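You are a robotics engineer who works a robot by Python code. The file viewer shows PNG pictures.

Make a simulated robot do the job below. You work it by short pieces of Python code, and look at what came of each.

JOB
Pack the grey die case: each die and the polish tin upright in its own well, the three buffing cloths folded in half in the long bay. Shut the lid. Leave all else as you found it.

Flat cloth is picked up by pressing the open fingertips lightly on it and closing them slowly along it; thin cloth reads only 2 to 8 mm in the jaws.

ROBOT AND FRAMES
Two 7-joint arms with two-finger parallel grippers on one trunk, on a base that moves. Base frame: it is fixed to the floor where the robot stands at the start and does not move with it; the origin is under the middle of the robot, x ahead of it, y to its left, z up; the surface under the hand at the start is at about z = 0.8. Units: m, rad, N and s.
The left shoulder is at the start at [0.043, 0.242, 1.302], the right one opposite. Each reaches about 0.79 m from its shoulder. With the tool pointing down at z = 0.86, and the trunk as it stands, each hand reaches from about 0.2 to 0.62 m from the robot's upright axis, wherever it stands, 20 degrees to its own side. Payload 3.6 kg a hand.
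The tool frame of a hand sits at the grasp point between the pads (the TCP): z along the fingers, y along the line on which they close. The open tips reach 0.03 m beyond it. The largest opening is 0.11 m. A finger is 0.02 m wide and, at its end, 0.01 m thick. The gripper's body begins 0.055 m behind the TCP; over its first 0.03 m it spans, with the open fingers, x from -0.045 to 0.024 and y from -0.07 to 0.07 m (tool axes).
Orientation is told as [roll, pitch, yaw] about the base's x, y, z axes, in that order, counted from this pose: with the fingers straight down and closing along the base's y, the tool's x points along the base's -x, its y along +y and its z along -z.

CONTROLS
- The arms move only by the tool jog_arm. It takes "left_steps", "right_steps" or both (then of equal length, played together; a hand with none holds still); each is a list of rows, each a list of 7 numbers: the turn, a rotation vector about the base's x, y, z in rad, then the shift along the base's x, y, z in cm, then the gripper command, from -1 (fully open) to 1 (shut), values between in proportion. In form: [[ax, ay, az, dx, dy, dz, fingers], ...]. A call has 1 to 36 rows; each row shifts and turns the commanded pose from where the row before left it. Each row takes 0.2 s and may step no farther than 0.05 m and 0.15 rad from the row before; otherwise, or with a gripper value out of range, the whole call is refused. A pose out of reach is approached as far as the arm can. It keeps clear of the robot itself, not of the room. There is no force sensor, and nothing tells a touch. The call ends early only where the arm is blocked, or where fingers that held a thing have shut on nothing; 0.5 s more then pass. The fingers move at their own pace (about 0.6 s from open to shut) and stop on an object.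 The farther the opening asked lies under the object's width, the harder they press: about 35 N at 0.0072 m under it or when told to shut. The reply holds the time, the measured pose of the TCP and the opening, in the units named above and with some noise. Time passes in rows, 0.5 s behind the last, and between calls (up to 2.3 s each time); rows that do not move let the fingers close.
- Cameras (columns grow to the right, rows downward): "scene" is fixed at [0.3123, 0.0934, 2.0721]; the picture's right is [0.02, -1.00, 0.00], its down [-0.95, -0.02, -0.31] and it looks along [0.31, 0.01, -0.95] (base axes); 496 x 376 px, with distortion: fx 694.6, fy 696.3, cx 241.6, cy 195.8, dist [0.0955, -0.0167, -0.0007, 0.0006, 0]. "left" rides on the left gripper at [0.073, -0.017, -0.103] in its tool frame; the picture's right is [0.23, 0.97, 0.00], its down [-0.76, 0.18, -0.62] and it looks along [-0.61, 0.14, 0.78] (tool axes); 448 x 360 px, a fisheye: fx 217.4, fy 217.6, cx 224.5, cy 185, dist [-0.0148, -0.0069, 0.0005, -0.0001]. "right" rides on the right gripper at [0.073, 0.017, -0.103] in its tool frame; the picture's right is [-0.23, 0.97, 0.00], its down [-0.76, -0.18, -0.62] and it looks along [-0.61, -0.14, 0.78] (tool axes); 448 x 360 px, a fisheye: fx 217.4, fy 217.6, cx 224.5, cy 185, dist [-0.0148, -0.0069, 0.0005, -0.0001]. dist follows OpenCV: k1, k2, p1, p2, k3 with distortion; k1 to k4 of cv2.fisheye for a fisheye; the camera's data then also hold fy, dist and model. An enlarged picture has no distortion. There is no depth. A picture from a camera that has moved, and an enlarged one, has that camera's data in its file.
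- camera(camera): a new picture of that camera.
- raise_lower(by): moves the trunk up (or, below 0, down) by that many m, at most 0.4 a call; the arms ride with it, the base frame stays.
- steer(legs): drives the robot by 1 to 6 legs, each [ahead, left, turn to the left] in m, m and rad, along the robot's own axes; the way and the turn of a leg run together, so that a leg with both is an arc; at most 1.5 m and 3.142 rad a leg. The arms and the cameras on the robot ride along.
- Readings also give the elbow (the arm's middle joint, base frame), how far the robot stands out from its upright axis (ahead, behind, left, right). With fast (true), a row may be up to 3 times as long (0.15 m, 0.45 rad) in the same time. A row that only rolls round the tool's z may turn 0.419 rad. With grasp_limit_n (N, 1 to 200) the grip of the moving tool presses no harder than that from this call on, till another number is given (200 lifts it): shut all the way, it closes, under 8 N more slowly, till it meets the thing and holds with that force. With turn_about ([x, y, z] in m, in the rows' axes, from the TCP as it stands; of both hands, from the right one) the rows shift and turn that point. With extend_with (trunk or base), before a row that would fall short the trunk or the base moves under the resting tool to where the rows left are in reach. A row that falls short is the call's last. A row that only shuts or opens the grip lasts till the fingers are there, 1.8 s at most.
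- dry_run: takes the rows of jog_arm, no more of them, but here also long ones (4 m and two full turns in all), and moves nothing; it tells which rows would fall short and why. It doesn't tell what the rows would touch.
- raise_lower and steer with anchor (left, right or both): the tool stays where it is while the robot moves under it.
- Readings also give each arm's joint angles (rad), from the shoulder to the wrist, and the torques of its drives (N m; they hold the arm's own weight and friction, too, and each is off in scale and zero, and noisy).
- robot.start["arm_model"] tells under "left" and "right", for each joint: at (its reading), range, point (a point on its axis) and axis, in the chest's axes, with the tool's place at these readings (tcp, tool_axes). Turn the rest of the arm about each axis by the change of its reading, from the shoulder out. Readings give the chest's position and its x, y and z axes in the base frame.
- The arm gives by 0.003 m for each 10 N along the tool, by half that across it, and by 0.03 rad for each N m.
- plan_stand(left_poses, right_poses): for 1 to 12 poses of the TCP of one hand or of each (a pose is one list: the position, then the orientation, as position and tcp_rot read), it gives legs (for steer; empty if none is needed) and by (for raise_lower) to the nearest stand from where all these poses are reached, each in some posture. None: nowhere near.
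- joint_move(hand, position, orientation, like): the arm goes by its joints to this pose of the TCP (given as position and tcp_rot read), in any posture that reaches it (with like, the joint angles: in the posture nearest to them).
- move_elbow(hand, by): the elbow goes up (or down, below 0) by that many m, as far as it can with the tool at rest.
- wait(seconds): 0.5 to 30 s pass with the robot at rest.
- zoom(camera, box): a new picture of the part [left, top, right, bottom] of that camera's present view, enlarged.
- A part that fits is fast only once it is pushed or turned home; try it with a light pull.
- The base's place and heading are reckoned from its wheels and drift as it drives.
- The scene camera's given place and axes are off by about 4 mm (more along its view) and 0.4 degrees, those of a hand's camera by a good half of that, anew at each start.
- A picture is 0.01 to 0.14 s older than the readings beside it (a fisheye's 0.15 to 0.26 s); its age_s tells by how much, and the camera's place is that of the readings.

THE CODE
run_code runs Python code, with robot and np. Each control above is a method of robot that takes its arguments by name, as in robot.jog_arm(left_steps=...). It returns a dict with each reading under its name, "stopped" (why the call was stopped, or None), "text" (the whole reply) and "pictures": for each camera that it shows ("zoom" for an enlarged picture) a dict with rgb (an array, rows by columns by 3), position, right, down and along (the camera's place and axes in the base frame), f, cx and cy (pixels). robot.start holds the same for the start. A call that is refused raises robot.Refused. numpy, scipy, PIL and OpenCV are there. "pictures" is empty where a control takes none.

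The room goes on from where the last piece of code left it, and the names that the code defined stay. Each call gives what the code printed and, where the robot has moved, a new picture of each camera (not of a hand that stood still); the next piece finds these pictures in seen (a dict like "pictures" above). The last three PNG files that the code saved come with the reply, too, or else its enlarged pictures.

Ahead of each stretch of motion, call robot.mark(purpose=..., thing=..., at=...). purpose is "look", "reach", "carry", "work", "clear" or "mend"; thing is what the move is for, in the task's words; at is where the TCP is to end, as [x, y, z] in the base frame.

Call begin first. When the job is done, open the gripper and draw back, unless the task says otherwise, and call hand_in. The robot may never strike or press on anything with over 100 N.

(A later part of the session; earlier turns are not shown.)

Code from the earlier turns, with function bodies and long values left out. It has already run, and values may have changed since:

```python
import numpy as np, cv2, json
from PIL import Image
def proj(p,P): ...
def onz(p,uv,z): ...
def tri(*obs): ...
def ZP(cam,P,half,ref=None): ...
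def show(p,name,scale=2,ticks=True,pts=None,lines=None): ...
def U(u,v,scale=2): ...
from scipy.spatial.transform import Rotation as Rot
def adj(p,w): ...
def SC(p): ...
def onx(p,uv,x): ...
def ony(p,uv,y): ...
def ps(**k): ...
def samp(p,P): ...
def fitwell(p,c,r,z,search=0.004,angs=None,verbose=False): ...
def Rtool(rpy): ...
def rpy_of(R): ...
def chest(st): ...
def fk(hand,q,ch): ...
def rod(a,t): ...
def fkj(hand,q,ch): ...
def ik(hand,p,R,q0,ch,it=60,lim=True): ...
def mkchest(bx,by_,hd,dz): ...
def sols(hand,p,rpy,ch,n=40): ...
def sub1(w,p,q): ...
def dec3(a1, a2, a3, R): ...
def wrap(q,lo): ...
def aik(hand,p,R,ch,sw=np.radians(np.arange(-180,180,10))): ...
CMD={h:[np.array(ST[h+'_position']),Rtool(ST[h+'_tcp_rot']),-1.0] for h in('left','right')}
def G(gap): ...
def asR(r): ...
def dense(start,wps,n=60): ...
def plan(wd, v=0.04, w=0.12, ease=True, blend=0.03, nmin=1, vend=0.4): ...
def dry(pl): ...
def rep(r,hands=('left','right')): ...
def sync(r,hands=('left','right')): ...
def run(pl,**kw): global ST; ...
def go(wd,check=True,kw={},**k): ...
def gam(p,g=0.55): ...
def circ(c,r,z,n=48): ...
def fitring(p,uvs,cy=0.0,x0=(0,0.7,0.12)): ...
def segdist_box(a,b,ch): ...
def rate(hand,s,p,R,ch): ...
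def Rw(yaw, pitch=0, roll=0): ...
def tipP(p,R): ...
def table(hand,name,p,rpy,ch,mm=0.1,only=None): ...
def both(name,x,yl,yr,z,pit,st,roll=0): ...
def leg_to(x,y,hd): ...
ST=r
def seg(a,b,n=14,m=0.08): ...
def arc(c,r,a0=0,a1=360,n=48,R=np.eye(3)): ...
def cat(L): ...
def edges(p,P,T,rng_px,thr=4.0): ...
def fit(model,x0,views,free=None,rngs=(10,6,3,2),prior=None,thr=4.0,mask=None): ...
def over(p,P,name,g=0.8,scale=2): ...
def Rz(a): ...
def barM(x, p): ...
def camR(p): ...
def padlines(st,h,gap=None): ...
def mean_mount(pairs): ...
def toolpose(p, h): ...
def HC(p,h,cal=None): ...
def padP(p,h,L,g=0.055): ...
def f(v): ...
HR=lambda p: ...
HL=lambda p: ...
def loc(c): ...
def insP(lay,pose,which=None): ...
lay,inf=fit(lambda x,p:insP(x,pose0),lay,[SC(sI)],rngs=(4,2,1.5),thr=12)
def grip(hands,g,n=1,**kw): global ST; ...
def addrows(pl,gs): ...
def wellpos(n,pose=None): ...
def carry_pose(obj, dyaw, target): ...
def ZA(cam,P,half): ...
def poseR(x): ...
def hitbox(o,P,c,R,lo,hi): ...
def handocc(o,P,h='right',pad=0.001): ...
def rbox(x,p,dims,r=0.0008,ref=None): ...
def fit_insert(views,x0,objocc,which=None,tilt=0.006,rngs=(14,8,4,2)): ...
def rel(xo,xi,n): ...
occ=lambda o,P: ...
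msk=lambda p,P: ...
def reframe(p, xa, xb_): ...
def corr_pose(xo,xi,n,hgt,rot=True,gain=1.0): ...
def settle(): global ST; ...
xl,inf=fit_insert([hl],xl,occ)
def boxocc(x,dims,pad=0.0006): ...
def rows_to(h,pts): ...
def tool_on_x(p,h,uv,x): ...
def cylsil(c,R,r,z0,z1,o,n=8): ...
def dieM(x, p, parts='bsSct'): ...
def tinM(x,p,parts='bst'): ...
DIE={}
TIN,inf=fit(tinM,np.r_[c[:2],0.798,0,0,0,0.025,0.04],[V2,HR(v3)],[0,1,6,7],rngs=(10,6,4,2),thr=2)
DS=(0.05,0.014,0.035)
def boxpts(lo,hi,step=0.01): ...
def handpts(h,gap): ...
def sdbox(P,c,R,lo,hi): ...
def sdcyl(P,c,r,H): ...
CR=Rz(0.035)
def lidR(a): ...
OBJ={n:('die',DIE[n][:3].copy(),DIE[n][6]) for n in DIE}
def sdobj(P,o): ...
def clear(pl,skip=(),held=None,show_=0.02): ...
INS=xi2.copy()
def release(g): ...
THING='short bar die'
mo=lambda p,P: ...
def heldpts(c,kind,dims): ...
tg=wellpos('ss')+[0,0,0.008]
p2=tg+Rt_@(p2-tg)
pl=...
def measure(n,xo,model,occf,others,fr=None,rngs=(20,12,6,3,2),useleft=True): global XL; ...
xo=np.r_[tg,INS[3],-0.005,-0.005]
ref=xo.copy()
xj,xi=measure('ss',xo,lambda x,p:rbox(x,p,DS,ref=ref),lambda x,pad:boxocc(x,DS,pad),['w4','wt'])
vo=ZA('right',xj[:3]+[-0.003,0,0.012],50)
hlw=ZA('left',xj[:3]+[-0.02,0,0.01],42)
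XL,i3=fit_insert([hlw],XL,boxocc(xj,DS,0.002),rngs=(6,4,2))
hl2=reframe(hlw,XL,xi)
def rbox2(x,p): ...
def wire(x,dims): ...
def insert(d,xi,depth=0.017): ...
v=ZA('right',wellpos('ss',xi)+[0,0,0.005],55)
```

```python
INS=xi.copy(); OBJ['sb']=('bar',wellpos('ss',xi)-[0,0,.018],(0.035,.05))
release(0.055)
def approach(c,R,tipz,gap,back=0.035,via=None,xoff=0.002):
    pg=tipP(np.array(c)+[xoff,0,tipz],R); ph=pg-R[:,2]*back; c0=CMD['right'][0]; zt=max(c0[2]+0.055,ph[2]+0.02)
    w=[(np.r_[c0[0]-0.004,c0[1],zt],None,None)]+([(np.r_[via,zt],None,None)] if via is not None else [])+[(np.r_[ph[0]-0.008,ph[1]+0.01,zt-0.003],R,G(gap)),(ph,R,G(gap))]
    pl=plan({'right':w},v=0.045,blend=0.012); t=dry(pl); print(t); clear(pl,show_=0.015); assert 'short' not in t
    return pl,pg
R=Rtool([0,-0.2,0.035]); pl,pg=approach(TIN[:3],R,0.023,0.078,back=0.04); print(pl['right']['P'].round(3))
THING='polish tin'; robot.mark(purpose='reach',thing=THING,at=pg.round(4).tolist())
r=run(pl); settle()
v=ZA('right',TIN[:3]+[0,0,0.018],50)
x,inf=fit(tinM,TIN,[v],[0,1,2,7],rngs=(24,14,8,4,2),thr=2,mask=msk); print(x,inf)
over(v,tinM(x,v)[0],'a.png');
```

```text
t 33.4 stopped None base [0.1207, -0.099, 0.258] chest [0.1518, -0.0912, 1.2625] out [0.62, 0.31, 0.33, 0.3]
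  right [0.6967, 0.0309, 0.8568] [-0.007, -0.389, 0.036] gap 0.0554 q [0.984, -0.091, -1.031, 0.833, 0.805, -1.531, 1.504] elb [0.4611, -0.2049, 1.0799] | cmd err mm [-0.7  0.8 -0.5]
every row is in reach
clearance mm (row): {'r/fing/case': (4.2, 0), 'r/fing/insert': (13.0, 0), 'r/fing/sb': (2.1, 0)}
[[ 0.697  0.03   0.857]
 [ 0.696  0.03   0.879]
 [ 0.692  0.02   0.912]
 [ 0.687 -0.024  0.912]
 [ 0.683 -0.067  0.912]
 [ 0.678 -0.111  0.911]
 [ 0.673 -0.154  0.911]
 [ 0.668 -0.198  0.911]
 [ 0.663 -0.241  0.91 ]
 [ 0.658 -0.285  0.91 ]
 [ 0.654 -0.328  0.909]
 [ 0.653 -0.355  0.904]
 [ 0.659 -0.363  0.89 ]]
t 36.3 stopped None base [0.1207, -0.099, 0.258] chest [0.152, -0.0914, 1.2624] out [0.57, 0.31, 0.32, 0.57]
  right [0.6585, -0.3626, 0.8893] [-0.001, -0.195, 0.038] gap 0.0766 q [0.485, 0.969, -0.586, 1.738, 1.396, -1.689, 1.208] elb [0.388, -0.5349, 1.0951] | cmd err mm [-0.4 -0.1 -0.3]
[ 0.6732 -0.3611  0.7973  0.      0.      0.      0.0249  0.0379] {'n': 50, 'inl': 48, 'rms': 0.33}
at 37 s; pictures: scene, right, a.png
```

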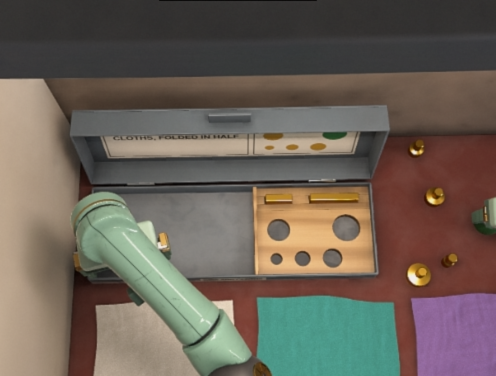

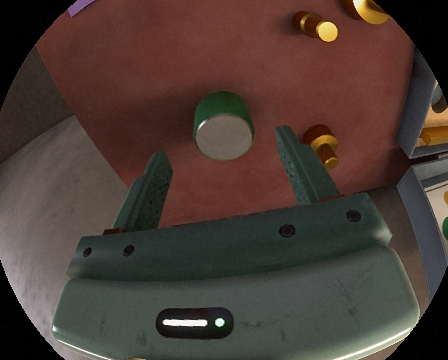

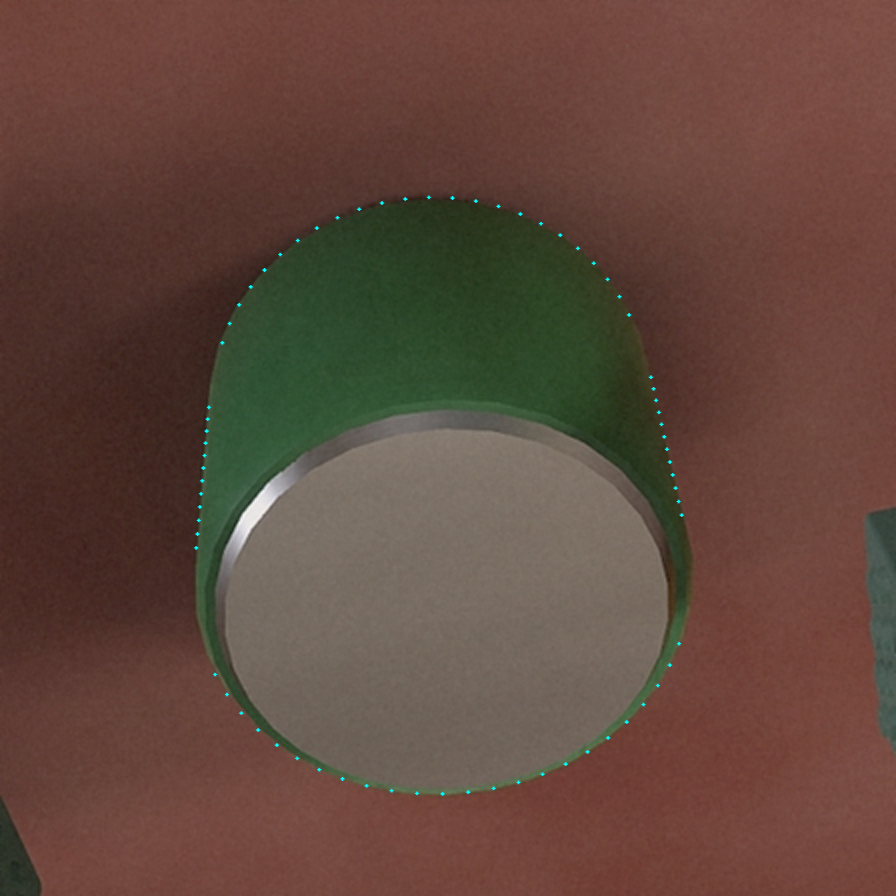

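```python
def grasp(c,R,tipz,width,key,limit=25,xoff=0.0015):
    err=np.array(ST['right_position'])-CMD['right'][0]
    pg=tipP(np.array(c)+[xoff,0,tipz],R)-err*0.7
    pl=addrows(plan({'right':[(pg,R,None)]},v=0.02),[G(width+0.006),1.0]); t=dry(pl); clear(pl,skip=[key],show_=0.012); assert 'short' not in t,t
    r=run(pl,grasp_limit_n=limit); assert width-0.004<r['right_finger_gap']<width+0.002, r['right_finger_gap']
    return r
def carry(c,rad,n,key,hover=0.007,via=None,lift=0.065,dyaw=0.0):
    HP=heldpts(np.array(c),'cyl',rad); OBJ.pop(key,None)
    tg=wellpos(n)+[0,0,hover]; p2,R2=carry_pose(c,dyaw,tg); p0=CMD['right'][0].copy()
    Rt_=Rot.from_rotvec([-0.004,-0.006,0]).as_matrix(); R2=Rt_@R2; p2=tg+Rt_@(p2-tg); zt=p0[2]+lift
    w=[(p0+[0,0,lift-0.008],None,None)]+([(np.r_[via,zt],None,None)] if via is not None else [])+[([p2[0],p2[1],zt],R2,None),(p2,R2,None)]
    pl=plan({'right':w},v=0.042,blend=0.01); t=dry(pl); print(t); clear(pl,held=HP,show_=0.012); assert 'short' not in t
    return pl,tg,p2
TIN=x.copy(); TIN[6]=0.025; OBJ['tin']=('tin',TIN[:3].copy(),.025)
r=grasp(TIN[:3],R,0.023,0.05,'tin',limit=20)
pl,tg,p2=carry(TIN[:3],0.025,'wt','tin')
robot.mark(purpose='carry',thing=THING,at=(p2-[0,0,0.024]).round(4).tolist())
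r=run(pl); settle()
def cylocc(r,H): return lambda x,pad:(lambda o,P: np.array([sdcyl(o+(p-o)*np.linspace(0.5,0.998,120)[:,None],np.array(x[:3]),r,H).min()<pad for p in P]))
xo=np.r_[tg,0,-0.004,-0.006,TIN[6:8]]
xj,xi=measure('wt',xo,tinM,cylocc(0.025,0.038),['w3','w4'],fr=[0,1,2,4,5,7],useleft=False)
```

```text
clearance mm (row): {}
t 39.6 stopped None base [0.1207, -0.0991, 0.258] chest [0.1519, -0.0914, 1.2625] out [0.57, 0.31, 0.32, 0.55]
  right [0.6682, -0.3615, 0.8499] [-0.002, -0.204, 0.037] gap 0.0478 q [0.471, 0.892, -0.606, 1.613, 1.286, -1.583, 1.112] elb [0.3892, -0.5189, 1.0759] | cmd err mm [-0.9 -0.1  0.2]
every row is in reach
clearance mm (row): {'r/held/table': (5.3, 0), 'r/held/insert': (8.5, 9)}
t 42.2 stopped None base [0.1207, -0.099, 0.258] chest [0.1518, -0.0915, 1.2634] out [0.57, 0.31, 0.32, 0.4]
  right [0.6501, -0.0958, 0.8812] [0.0, -0.208, 0.037] gap 0.0478 q [0.806, 0.328, -0.918, 1.492, 1.213, -1.976, 1.676] elb [0.458, -0.3421, 1.0451] | cmd err mm [-1.1  0.7  0. ]
insert [ 0.648  -0.0315  0.8201  0.0368 -0.0101 -0.0054] {'n': 255, 'inl': 253, 'rms': 0.26} 
obj [ 0.6553 -0.0962  0.8287  0.     -0.002   0.0073  0.025   0.0373] {'n': 56, 'inl': 53, 'rms': 0.38} 
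rel right [ 1.66 -0.13  7.97] [ 0.0081  0.0129 -0.0367]
at 43 s; pictures: scene, right, a.png
```

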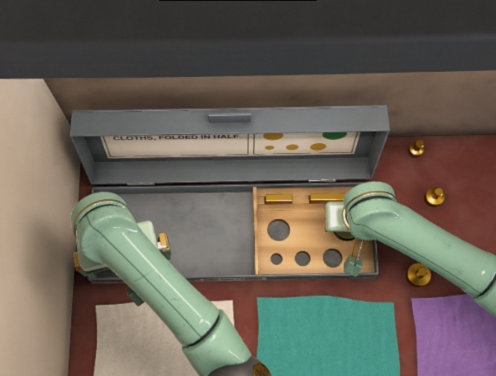

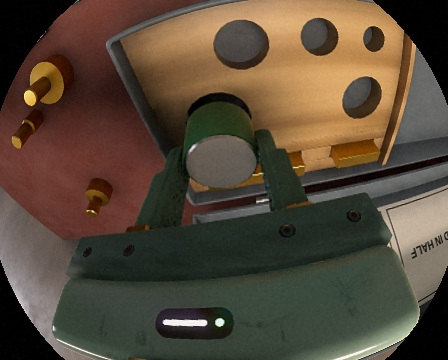

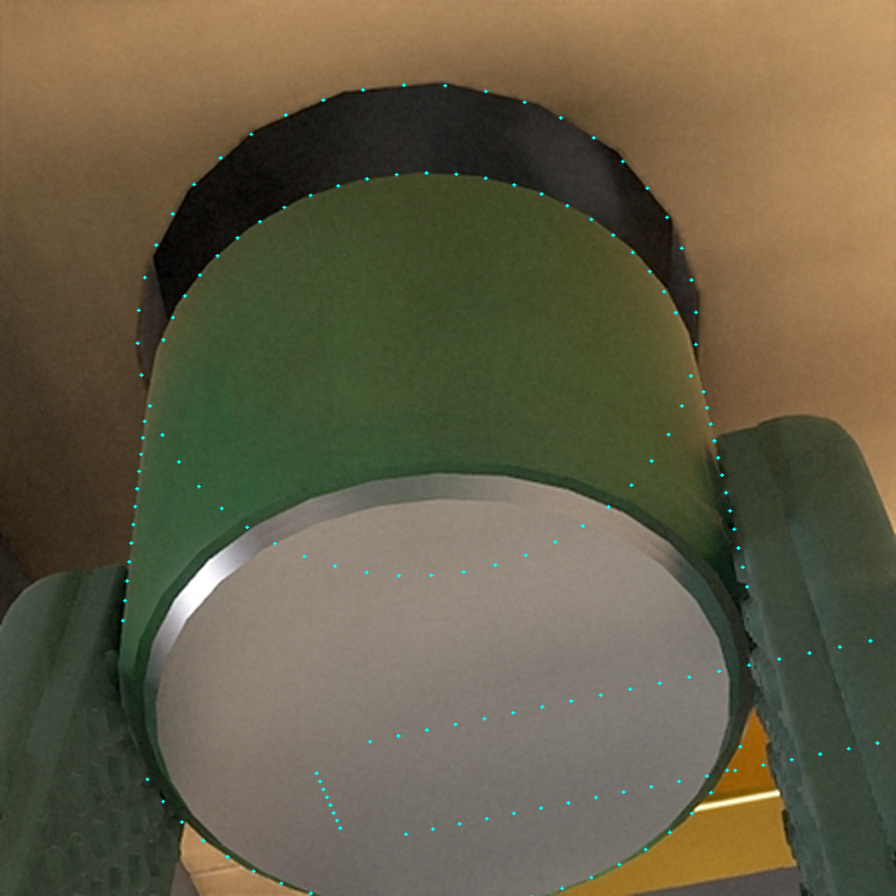

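```python
d,a=rel(xj,xi,'wt'); d[0]-=0.0002
r=insert(d,xi)
v=ZA('right',wellpos('wt',xi)+[0,0,0.005],55); show(gam(v,0.8),'a.png');
```

```text
t 44.3 stopped None base [0.1207, -0.099, 0.258] chest [0.1518, -0.0915, 1.2633] out [0.57, 0.31, 0.32, 0.39]
  right [0.6485, -0.096, 0.8557] [-0.002, -0.208, 0.037] gap 0.0478 q [0.778, 0.318, -0.935, 1.44, 1.143, -1.881, 1.621] elb [0.451, -0.34, 1.0389] | cmd err mm [-1.3  0.7 -0.5]
torque change [-1.01 -0.03 -0.26  0.41  0.05  0.05  0.11]
at 44 s; pictures: scene, right, a.png
```

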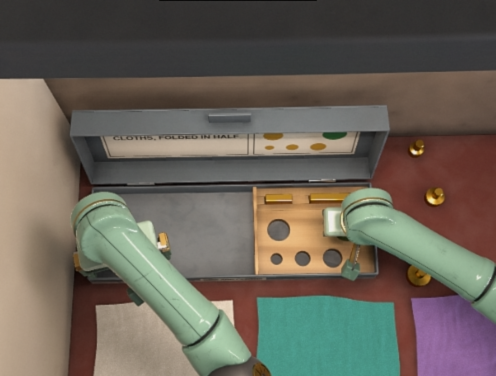

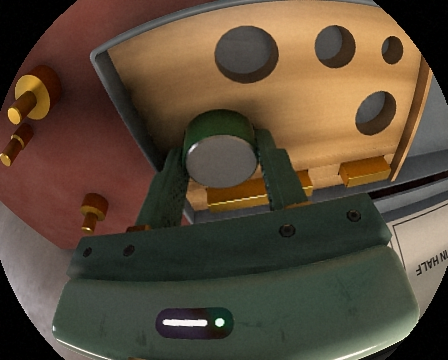

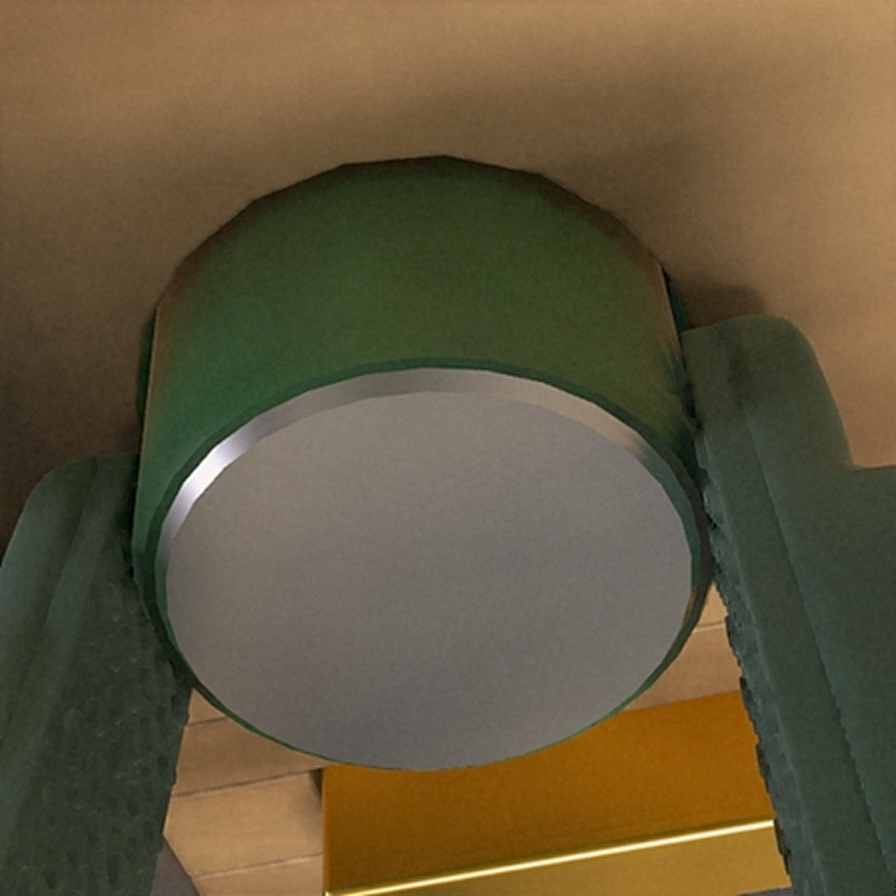

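```python
INS=xi.copy(); OBJ['tin']=('tin',wellpos('wt',xi)-[0,0,.018],.025)
release(0.057)
def look_die(k):
    x0=DIE[k].copy(); x0[0]+=0.002; x0[2]=0.7975
    v=ZA('right',x0[:3]+[0,0,0.02],42)
    x,inf=fit(dieM,x0,[v],[0,1,2],rngs=(28,16,8,4,2),thr=2,mask=msk); 
    x2,inf2=fit(dieM,x,[v],[0,1,2,7,10],rngs=(4,2),thr=2,mask=msk); print(x,inf,'\n',x2,inf2)
    over(v,dieM(x2,v)[0],'a.png'); DIE[k]=x2; OBJ[k]=('die',x2[:3].copy(),x2[6]); return x2,v
R=Rtool([0,-0.2,0.035]); pl,pg=approach(DIE['d4'][:3],R,0.0275,0.045,back=0.035); print(pl['right']['P'].round(3))
THING='largest round die'; robot.mark(purpose='reach',thing=THING,at=pg.round(4).tolist())
r=run(pl); settle()
x,v=look_die('d4')
```

```text
t 44.9 stopped None base [0.1207, -0.099, 0.258] chest [0.1518, -0.0915, 1.2634] out [0.57, 0.31, 0.32, 0.39]
  right [0.6489, -0.0959, 0.8562] [0.0, -0.208, 0.037] gap 0.0576 q [0.78, 0.318, -0.935, 1.438, 1.145, -1.883, 1.62] elb [0.452, -0.34, 1.0391] | cmd err mm [-0.9  0.8  0. ]
every row is in reach
clearance mm (row): {'r/fing/case': (7.9, 0), 'r/fing/insert': (11.7, 0), 'r/fing/tin': (3.0, 0)}
[[ 0.65  -0.097  0.856]
 [ 0.648 -0.097  0.877]
 [ 0.641 -0.103  0.911]
 [ 0.614 -0.134  0.91 ]
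 [ 0.588 -0.167  0.909]
 [ 0.561 -0.199  0.909]
 [ 0.549 -0.219  0.902]
 [ 0.554 -0.226  0.889]]
t 46.8 stopped None base [0.1207, -0.099, 0.258] chest [0.1518, -0.0916, 1.2633] out [0.57, 0.31, 0.32, 0.52]
  right [0.554, -0.2261, 0.8894] [0.0, -0.197, 0.038] gap 0.0468 q [0.494, 0.777, -0.82, 2.091, 1.316, -2.016, 1.815] elb [0.393, -0.488, 1.0519] | cmd err mm [-0.   0.2  0.2]
[ 0.5679 -0.2249  0.7981  0.      0.      0.      0.0205  0.0192  0.008   0.023   0.0423] {'n': 74, 'inl': 67, 'rms': 0.38} 
 [ 0.5681 -0.2249  0.7976  0.      0.      0.      0.0205  0.0192  0.008   0.023   0.0429] {'n': 74, 'inl': 69, 'rms': 0.33}
at 47 s; pictures: scene, right, a.png
```

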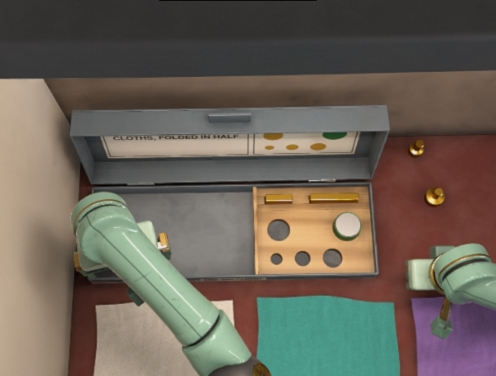

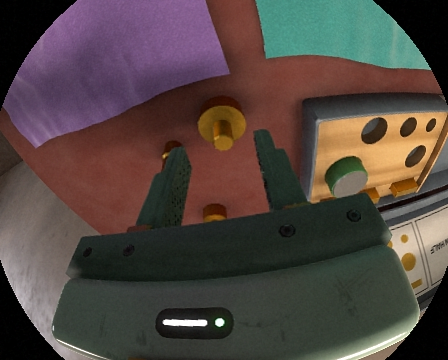

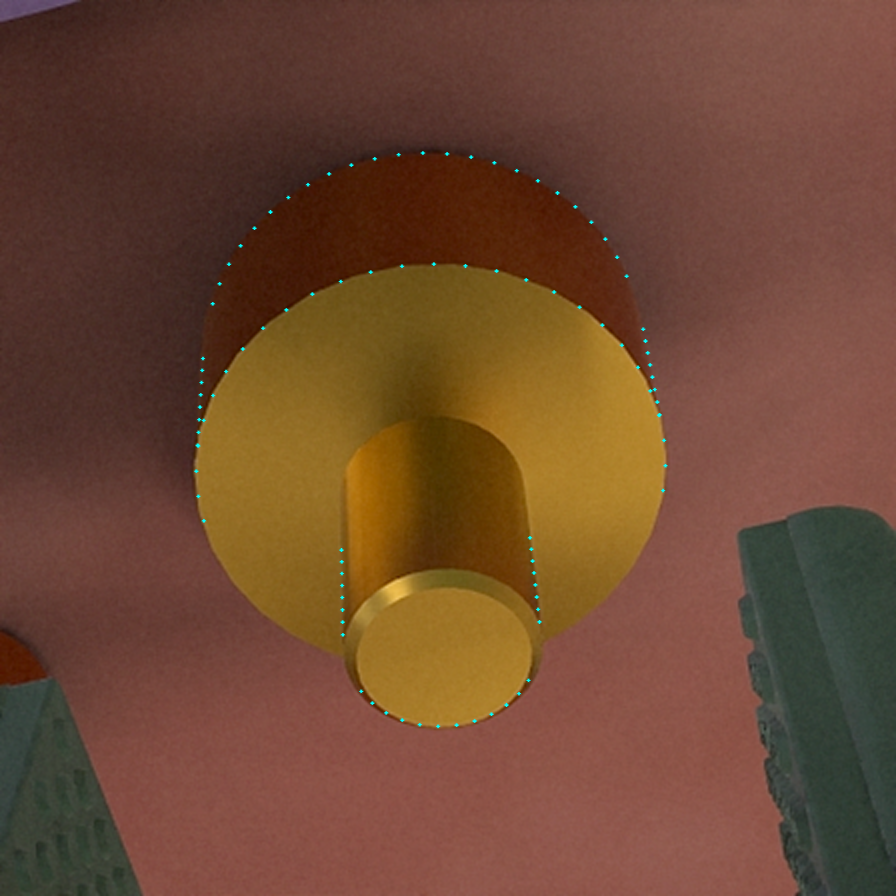

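```python
hc,inf=fit(lambda y,p:arc(x[:3]+[0,0,y[0]],0.008,130,230,12),[0.022],[v],rngs=(14,6,3),thr=2); print('cone top',hc,inf)
def dieocc(xd): 
    def mk(x,pad):
        c=np.array(x[:3])
        return lambda o,P: np.array([min(sdcyl(S,c,xd[6],0.02).min(),sdcyl(S,c,0.008,0.043).min())<pad for S in (o+(p-o)*np.linspace(0.5,0.998,120)[:,None] for p in P)])
    return mk
def take_die(k,n,others,via=None):
    x=DIE[k]; r=grasp(x[:3],R,0.0275,0.016,k,limit=25)
    pl,tg,p2=carry(x[:3],x[6],n,k,via=via)
    robot.mark(purpose='carry',thing=THING,at=(p2-[0,0,0.024]).round(4).tolist())
    r=run(pl); settle()
    xo=np.r_[tg,0,-0.004,-0.006,x[6:]]
    return measure(n,xo,lambda x,p:dieM(x,p,'bsct'),dieocc(x),others,fr=[0,1,2,4,5],useleft=False)
xj,xi=take_die('d4','w4',['w1','w2','w3'])
```

```text
cone top [0.0214] {'n': 11, 'inl': 8, 'rms': 0.45}
clearance mm (row): {}
t 49.4 stopped None base [0.1207, -0.099, 0.258] chest [0.1515, -0.0915, 1.2634] out [0.56, 0.31, 0.32, 0.51]
  right [0.5631, -0.2249, 0.8546] [-0.002, -0.203, 0.039] gap 0.0154 q [0.461, 0.737, -0.833, 1.979, 1.19, -1.89, 1.702] elb [0.3861, -0.4799, 1.0401] | cmd err mm [-1.2  0.7 -0.1]
every row is in reach
clearance mm (row): {'r/held/table': (5.7, 0), 'r/held/insert': (6.3, 9)}
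t 52.0 stopped None base [0.1207, -0.099, 0.258] chest [0.152, -0.0914, 1.2631] out [0.57, 0.31, 0.32, 0.3]
  right [0.6417, 0.0304, 0.8831] [-0.003, -0.206, 0.038] gap 0.0154 q [0.958, -0.026, -1.021, 1.087, 1.112, -1.874, 1.691] elb [0.4631, -0.2251, 1.0732] | cmd err mm [-1.2  1.  -0.5]
insert [ 0.6494 -0.0318  0.8212  0.0361 -0.0055 -0.0072] {'n': 280, 'inl': 278, 'rms': 0.29} 
obj [ 0.6466  0.03    0.8271  0.     -0.0047 -0.0011  0.0205  0.0192  0.008   0.023   0.0429] {'n': 57, 'inl': 54, 'rms': 0.25} 
rel right [-1.86  0.49  6.2 ] [ 0.0006  0.0063 -0.0361]
at 52 s; pictures: scene, right, a.png
```

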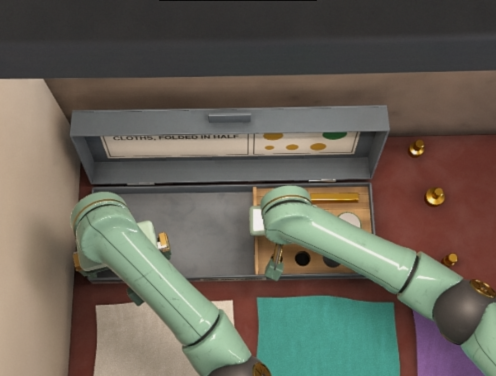

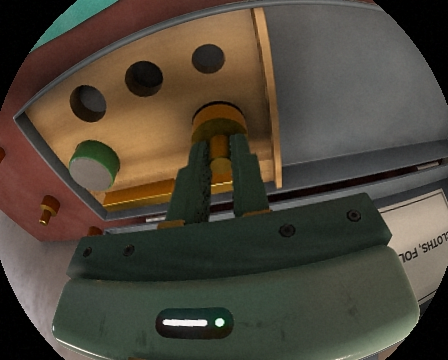

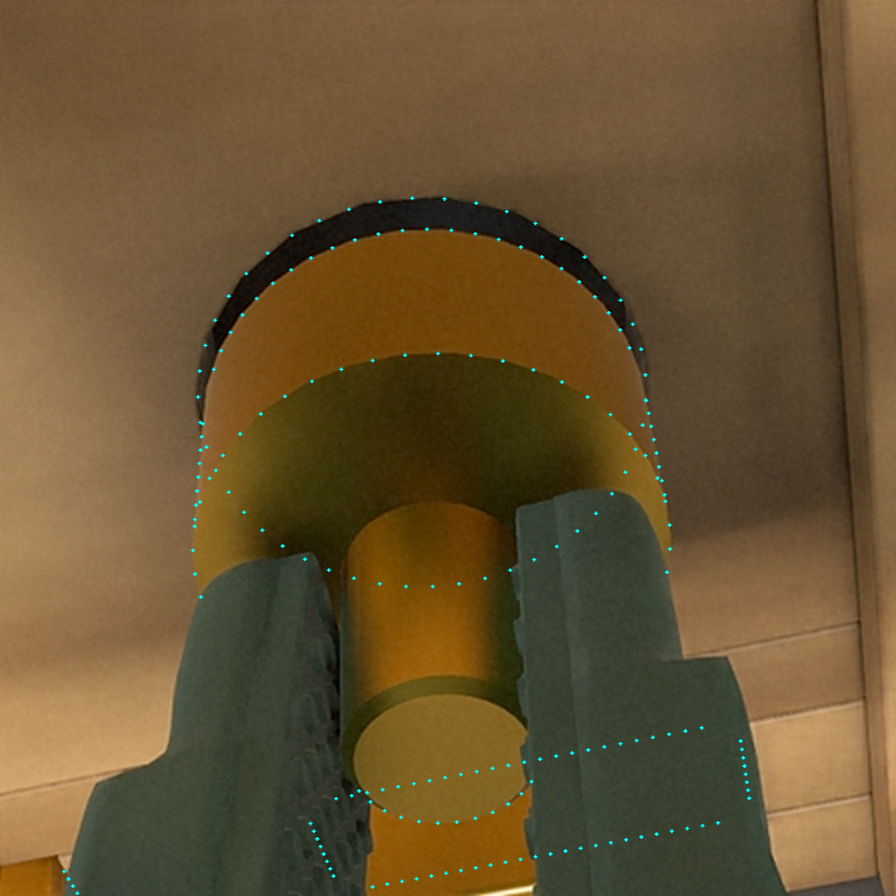

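```python
def seat(n):
    d,a=rel(xj,xi,n); r=insert(d,xi)
    v=ZA('right',wellpos(n,xi)+[0,0,0.005],42); show(gam(v,0.8),'b.png'); return r
r=seat('w4')
```

```text
t 54.2 stopped None base [0.1207, -0.099, 0.258] chest [0.152, -0.0913, 1.2631] out [0.58, 0.31, 0.32, 0.3]
  right [0.6441, 0.03, 0.8599] [-0.003, -0.207, 0.038] gap 0.0154 q [0.946, -0.042, -1.04, 1.009, 1.059, -1.773, 1.63] elb [0.4591, -0.2209, 1.07] | cmd err mm [-0.8  1.2 -0.5]
torque change [-0.73 -0.19 -0.42  0.07  0.09  0.1   0.06]
at 54 s; pictures: scene, right, b.png
```

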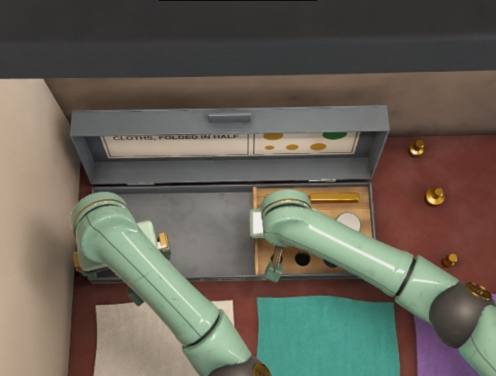

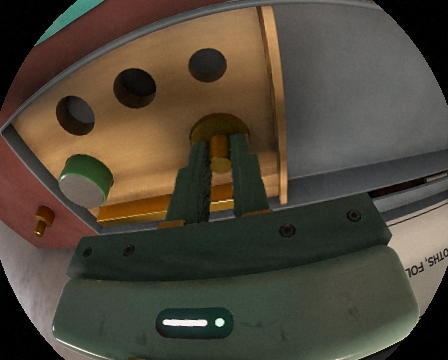

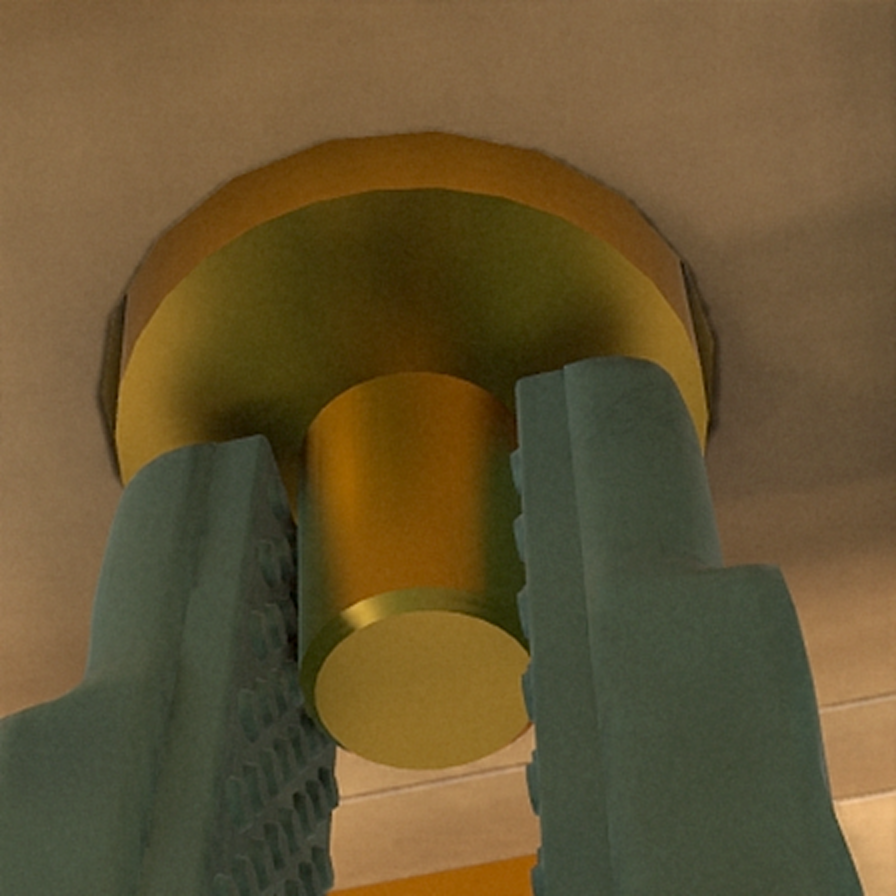

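```python
def done(k,n):
    global INS
    INS=xi.copy(); OBJ[k]=('die',wellpos(n,xi)-[0,0,.018],DIE[k][6]); release(0.032)
done('d4','w4')
R=Rtool([0,-0.45,0.035]); pl,pg=approach(DIE['d2'][:3]+[0.003,0,0],R,0.0275,0.04,back=0.035,via=[0.70,-0.215],xoff=0.003); print(pl['right']['P'].round(3))
clear(pl,show_=0.03); clear(plan({'right':[(pg-R[:,2]*0.035,R,G(0.04)),(pg,R,G(0.04))]}),skip=['d4','tin','case','insert','lid','sb','lb'],show_=0.03)
```

```text
t 54.8 stopped None base [0.1207, -0.099, 0.258] chest [0.1519, -0.0913, 1.2631] out [0.58, 0.31, 0.32, 0.3]
  right [0.6444, 0.0304, 0.8603] [-0.003, -0.206, 0.038] gap 0.0324 q [0.948, -0.044, -1.038, 1.005, 1.059, -1.772, 1.628] elb [0.4589, -0.2201, 1.07] | cmd err mm [-0.5  1.6 -0.1]
every row is in reach
clearance mm (row): {'r/fing/d4': (7.3, 0)}
[[ 0.645  0.029  0.86 ]
 [ 0.643  0.029  0.883]
 [ 0.644  0.017  0.915]
 [ 0.654 -0.026  0.915]
 [ 0.665 -0.069  0.915]
 [ 0.675 -0.113  0.915]
 [ 0.686 -0.156  0.915]
 [ 0.696 -0.2    0.915]
 [ 0.726 -0.219  0.914]
 [ 0.766 -0.225  0.913]
 [ 0.785 -0.232  0.9  ]
 [ 0.79  -0.237  0.884]]
clearance mm (row): {'r/fing/case': (15.6, 0), 'r/fing/insert': (16.4, 0), 'r/fing/d2': (21.5, 10), 'r/fing/d4': (7.3, 0), 'r/body/lid': (23.6, 8)}
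clearance mm (row): {'r/fing/back': (15.2, 9), 'r/fing/table': (22.2, 9), 'r/fing/d2': (6.9, 9), 'r/body/back': (22.8, 9)}
at 55 s; pictures: scene, right
```

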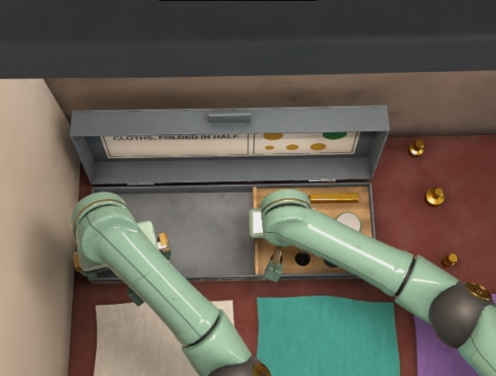

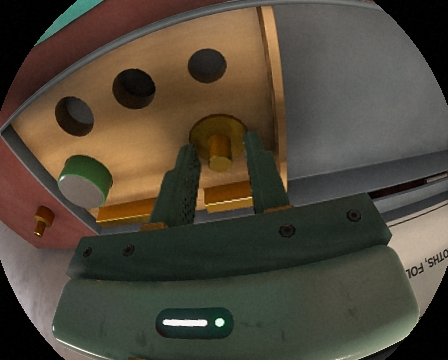

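```python
THING='27 mm round die'; robot.mark(purpose='reach',thing=THING,at=pg.round(4).tolist())
r=run(pl); settle(); DIE['d2'][0]+=0.002
x,v=look_die('d2')
```

```text
t 57.5 stopped None base [0.1207, -0.0991, 0.258] chest [0.1518, -0.0916, 1.2636] out [0.64, 0.31, 0.32, 0.46]
  right [0.7893, -0.237, 0.8832] [-0.002, -0.449, 0.038] gap 0.0386 q [0.836, 0.524, -0.766, 1.232, 0.969, -1.454, 1.098] elb [0.467, -0.4021, 1.0711] | cmd err mm [-0.3  0.3 -0.8]
[ 0.8165 -0.2361  0.798   0.      0.      0.      0.0135  0.0191  0.008   0.023   0.0426] {'n': 51, 'inl': 49, 'rms': 0.33} 
 [ 0.8166 -0.2361  0.7979  0.      0.      0.      0.0135  0.019   0.008   0.023   0.0431] {'n': 64, 'inl': 59, 'rms': 0.3}
at 58 s; pictures: scene, right, a.png
```

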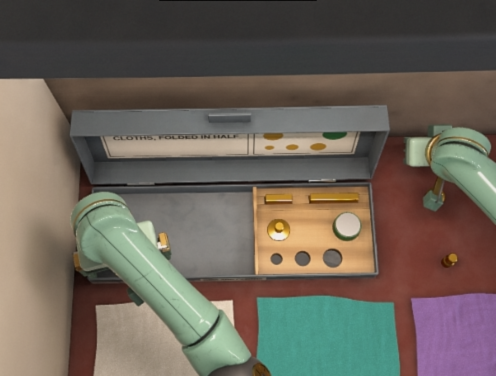

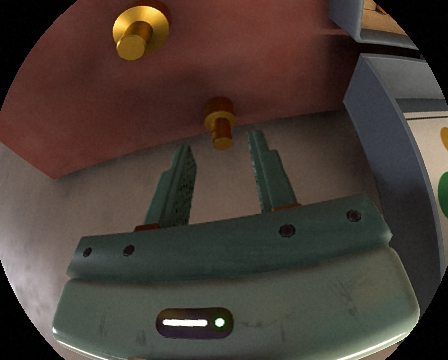

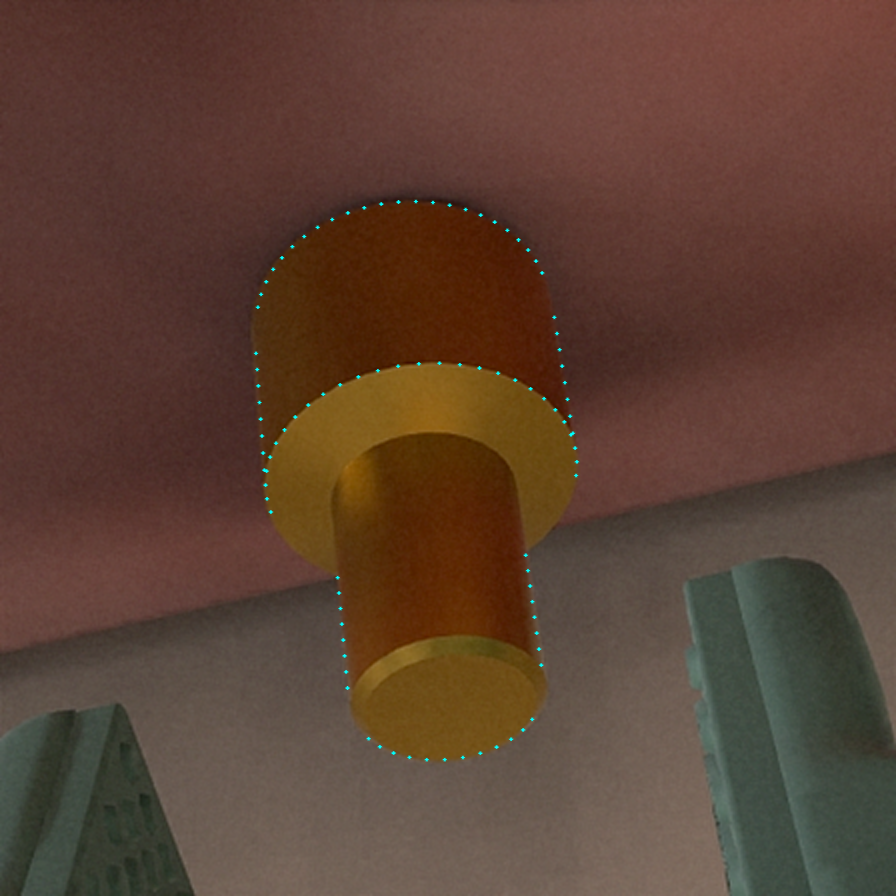

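```python
print('wall',onz(v,U(200,604),0.798),onz(v,U(850,461),0.798))
_handocc=handocc
def handocc(o,P,h='right',pad=0.001):
    return _handocc(o,P,h,pad)|hitbox(o,P,np.array(INS[:3]),poseR(INS),[-0.09,-0.13,-0.02],[-0.0765,0.42,0.0145])
def take_die(k,n,others,via=None,xoff=0.0015,hover=0.007):
    x=DIE[k]; r=grasp(x[:3],R,0.0275,0.016,k,limit=25,xoff=xoff)
    pl,tg,p2=carry(x[:3],x[6],n,k,via=via,hover=hover,lift=0.068)
    robot.mark(purpose='carry',thing=THING,at=(p2-[0,0,0.024]).round(4).tolist())
    r=run(pl); settle()
    xo=np.r_[tg,0,-0.004,-0.006,x[6:]]
    return measure(n,xo,lambda x,p:dieM(x,p,'bsct'),dieocc(x),others,fr=[0,1,2,4,5],useleft=False)
xj,xi=take_die('d2','w2',['w1','w3'],via=[0.70,-0.215],xoff=0.003)
```

```text
wall [ 0.8489 -0.2646  0.798 ] [ 0.8462 -0.1956  0.798 ]
clearance mm (row): {}
t 59.9 stopped None base [0.1207, -0.0991, 0.258] chest [0.1517, -0.0916, 1.2636] out [0.65, 0.31, 0.32, 0.43]
  right [0.8057, -0.236, 0.8525] [-0.004, -0.447, 0.038] gap 0.0151 q [0.871, 0.45, -0.787, 1.023, 0.911, -1.302, 0.983] elb [0.4741, -0.378, 1.0709] | cmd err mm [-1.2  1.  -0.4]
every row is in reach
clearance mm (row): {'r/held/back': (11.9, 0), 'r/held/table': (5.9, 0), 'r/held/insert': (7.6, 11)}
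t 62.7 stopped None base [0.1207, -0.0991, 0.258] chest [0.1518, -0.0913, 1.2631] out [0.57, 0.31, 0.33, 0.33]
  right [0.584, -0.0145, 0.8826] [0.002, -0.454, 0.035] gap 0.0151 q [0.688, 0.15, -1.044, 1.628, 0.846, -2.042, 1.923] elb [0.4201, -0.2929, 1.0118] | cmd err mm [-1.1  0.6 -0.1]
insert [ 0.6488 -0.0305  0.8217  0.0361 -0.0069 -0.0054] {'n': 87, 'inl': 87, 'rms': 0.29} 
obj [ 0.5946 -0.0142  0.8291  0.     -0.0111 -0.0006  0.0135  0.019   0.008   0.023   0.0431] {'n': 48, 'inl': 48, 'rms': 0.31} 
rel right [ 0.07 -1.12  7.81] [-0.0044  0.0051 -0.036 ]
at 63 s; pictures: scene, right, a.png
```

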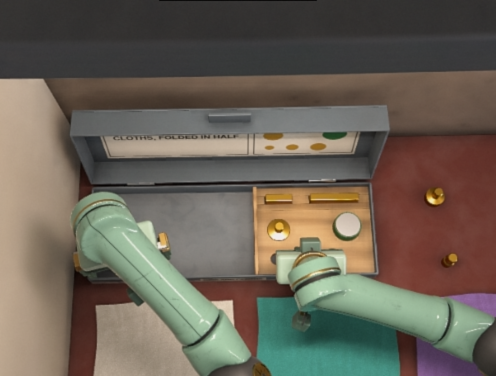

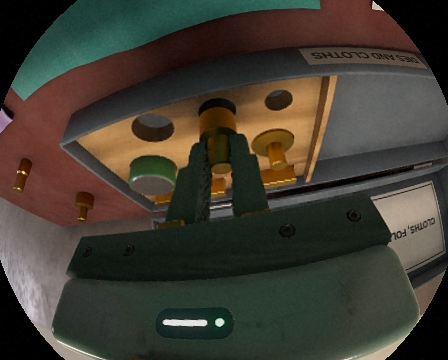

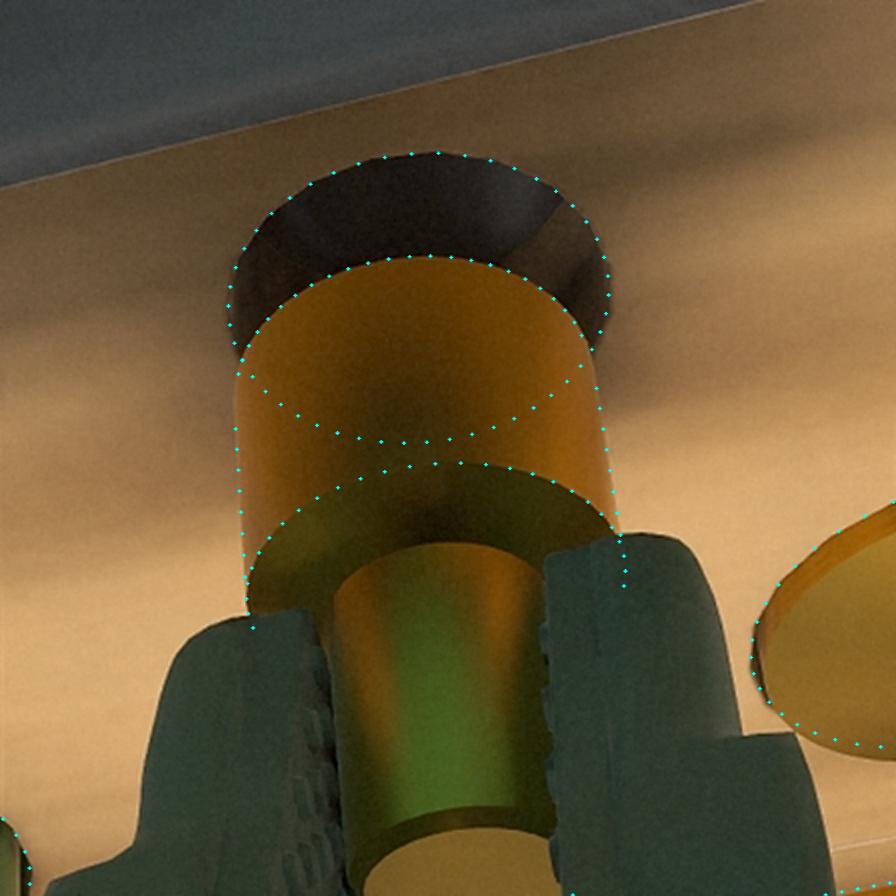

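```python
r=seat('w2')
```

```text
t 64.9 stopped None base [0.1207, -0.099, 0.258] chest [0.1519, -0.0915, 1.2631] out [0.57, 0.31, 0.32, 0.33]
  right [0.585, -0.0131, 0.8577] [-0.008, -0.452, 0.038] gap 0.0151 q [0.684, 0.145, -1.08, 1.555, 0.787, -1.944, 1.892] elb [0.418, -0.2909, 1.0111] | cmd err mm [-0.1  1.  -0.2]
torque change [-1.52  0.33 -0.93 -0.01  0.17  0.04  0.05]
at 65 s; pictures: scene, right, b.png
```

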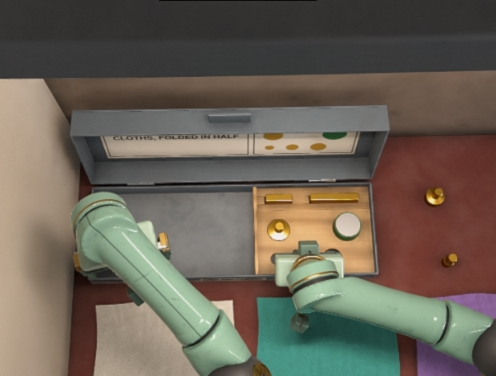

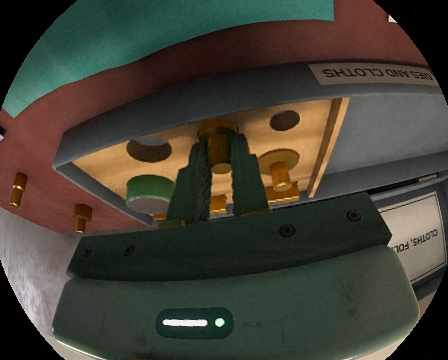

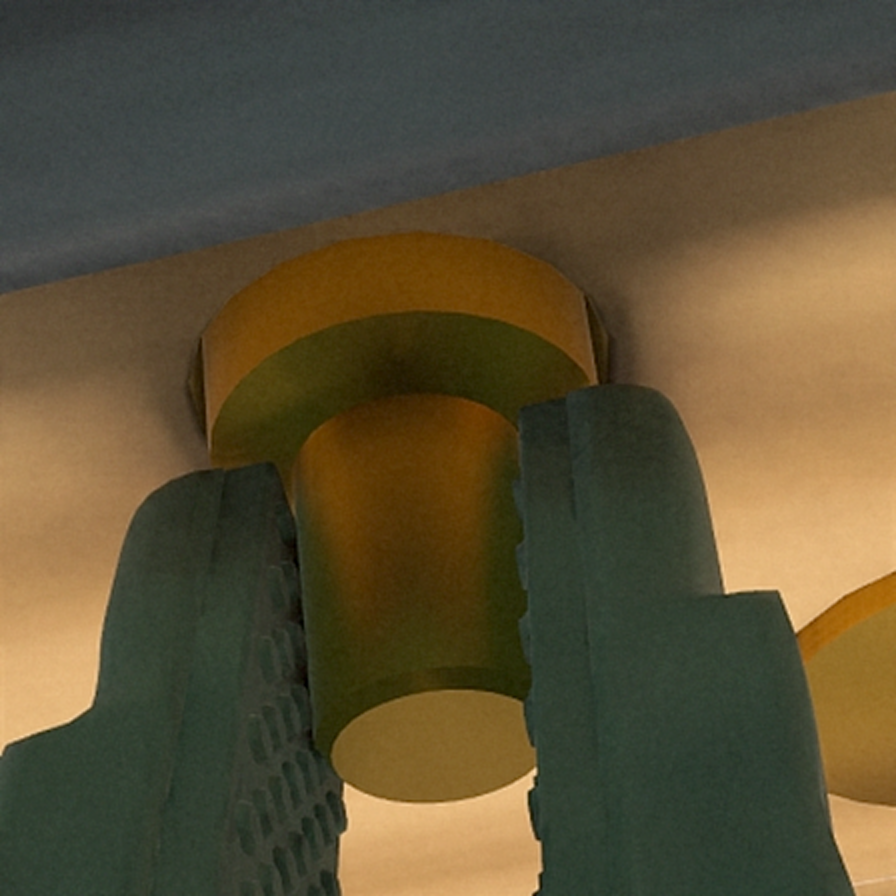

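```python
done('d2','w2')
R=Rtool([0,-0.2,0.035]); DIE['d3'][0]+=0.001; pl,pg=approach(DIE['d3'][:3]+[0.002,0.001,0],R,0.0275,0.04,back=0.035)
THING='34 mm round die'; robot.mark(purpose='reach',thing=THING,at=pg.round(4).tolist())
r=run(pl); settle()
x,v=look_die('d3')
```

```text
t 65.4 stopped None base [0.1207, -0.099, 0.258] chest [0.1518, -0.0914, 1.2631] out [0.57, 0.31, 0.32, 0.33]
  right [0.5842, -0.0127, 0.8573] [-0.008, -0.452, 0.038] gap 0.0322 q [0.682, 0.145, -1.08, 1.555, 0.785, -1.943, 1.892] elb [0.4171, -0.291, 1.0111] | cmd err mm [-0.9  1.4 -0.6]
every row is in reach
clearance mm (row): {'r/fing/insert': (13.3, 0), 'r/fing/d2': (7.3, 0)}
t 67.8 stopped None base [0.1207, -0.099, 0.258] chest [0.1518, -0.0916, 1.2632] out [0.57, 0.31, 0.32, 0.49]
  right [0.707, -0.2646, 0.8884] [0.003, -0.199, 0.035] gap 0.0391 q [0.693, 0.628, -0.639, 1.506, 1.292, -1.866, 1.274] elb [0.4381, -0.441, 1.0589] | cmd err mm [-0.8  0.2 -0.8]
[ 0.7191 -0.265   0.7981  0.      0.      0.      0.017   0.019   0.008   0.023   0.0429] {'n': 64, 'inl': 61, 'rms': 0.36} 
 [ 0.7194 -0.2651  0.7974  0.      0.      0.      0.017   0.019   0.008   0.023   0.0431] {'n': 68, 'inl': 64, 'rms': 0.36}
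at 68 s; pictures: scene, right, a.png
```

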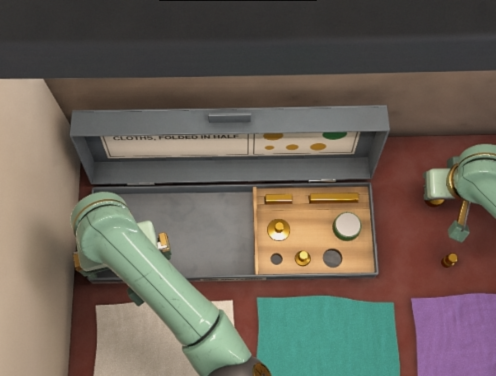

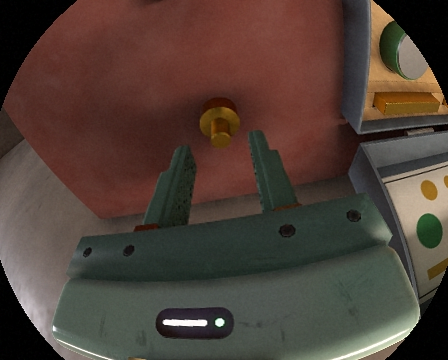

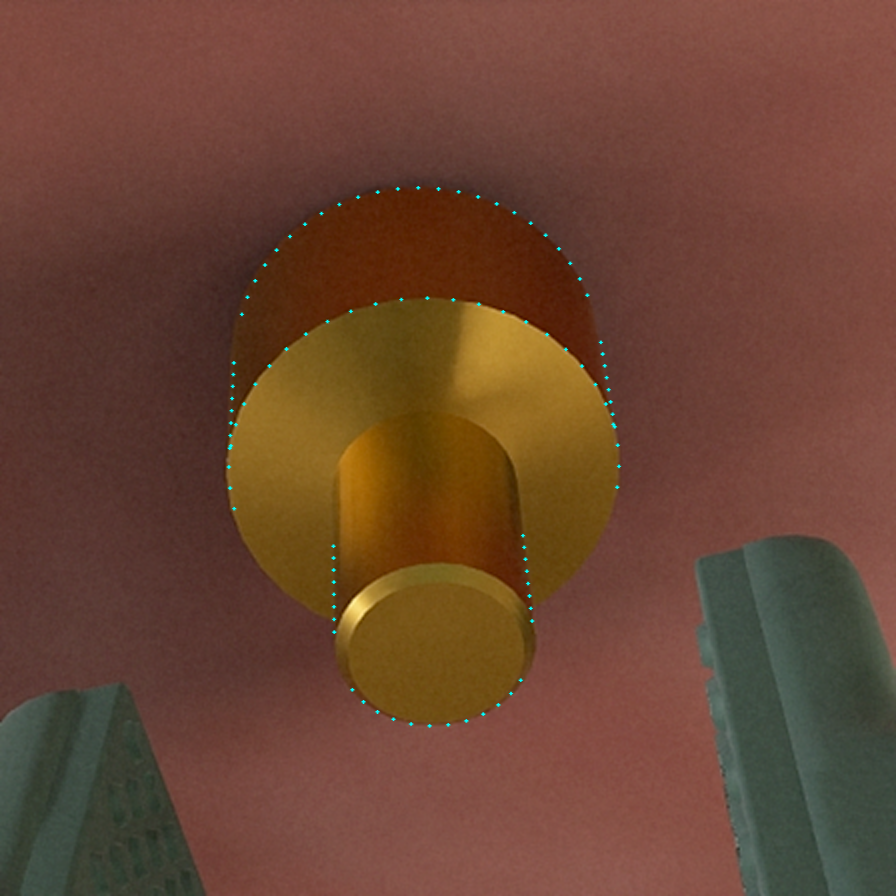

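```python
xj,xi=take_die('d3','w3',['w1','w2'])
```

```text
clearance mm (row): {}
t 70.3 stopped None base [0.1207, -0.099, 0.258] chest [0.1517, -0.0915, 1.2633] out [0.57, 0.31, 0.32, 0.48]
  right [0.7147, -0.2648, 0.8545] [0.0, -0.197, 0.035] gap 0.0154 q [0.684, 0.585, -0.654, 1.384, 1.201, -1.742, 1.171] elb [0.4379, -0.4289, 1.0509] | cmd err mm [-1.   0.5 -0.5]
every row is in reach
clearance mm (row): {'r/held/table': (5.0, 0), 'r/held/insert': (8.5, 9)}
t 72.8 stopped None base [0.1207, -0.099, 0.258] chest [0.1519, -0.0914, 1.2631] out [0.57, 0.31, 0.32, 0.37]
  right [0.591, -0.0668, 0.886] [-0.002, -0.202, 0.044] gap 0.0154 q [0.721, 0.272, -0.934, 1.656, 1.232, -2.157, 1.888] elb [0.4369, -0.3289, 1.0252] | cmd err mm [-1.5  1.4 -0.2]
insert [ 0.6485 -0.031   0.8201  0.04   -0.0009 -0.0068] {'n': 103, 'inl': 102, 'rms': 0.21} 
obj [ 0.596  -0.0679  0.8291  0.     -0.0026 -0.0002  0.017   0.019   0.008   0.023   0.0431] {'n': 53, 'inl': 50, 'rms': 0.33} 
rel right [-0.22  1.    9.41] [-0.0018  0.0067 -0.04  ]
at 73 s; pictures: scene, right, a.png
```

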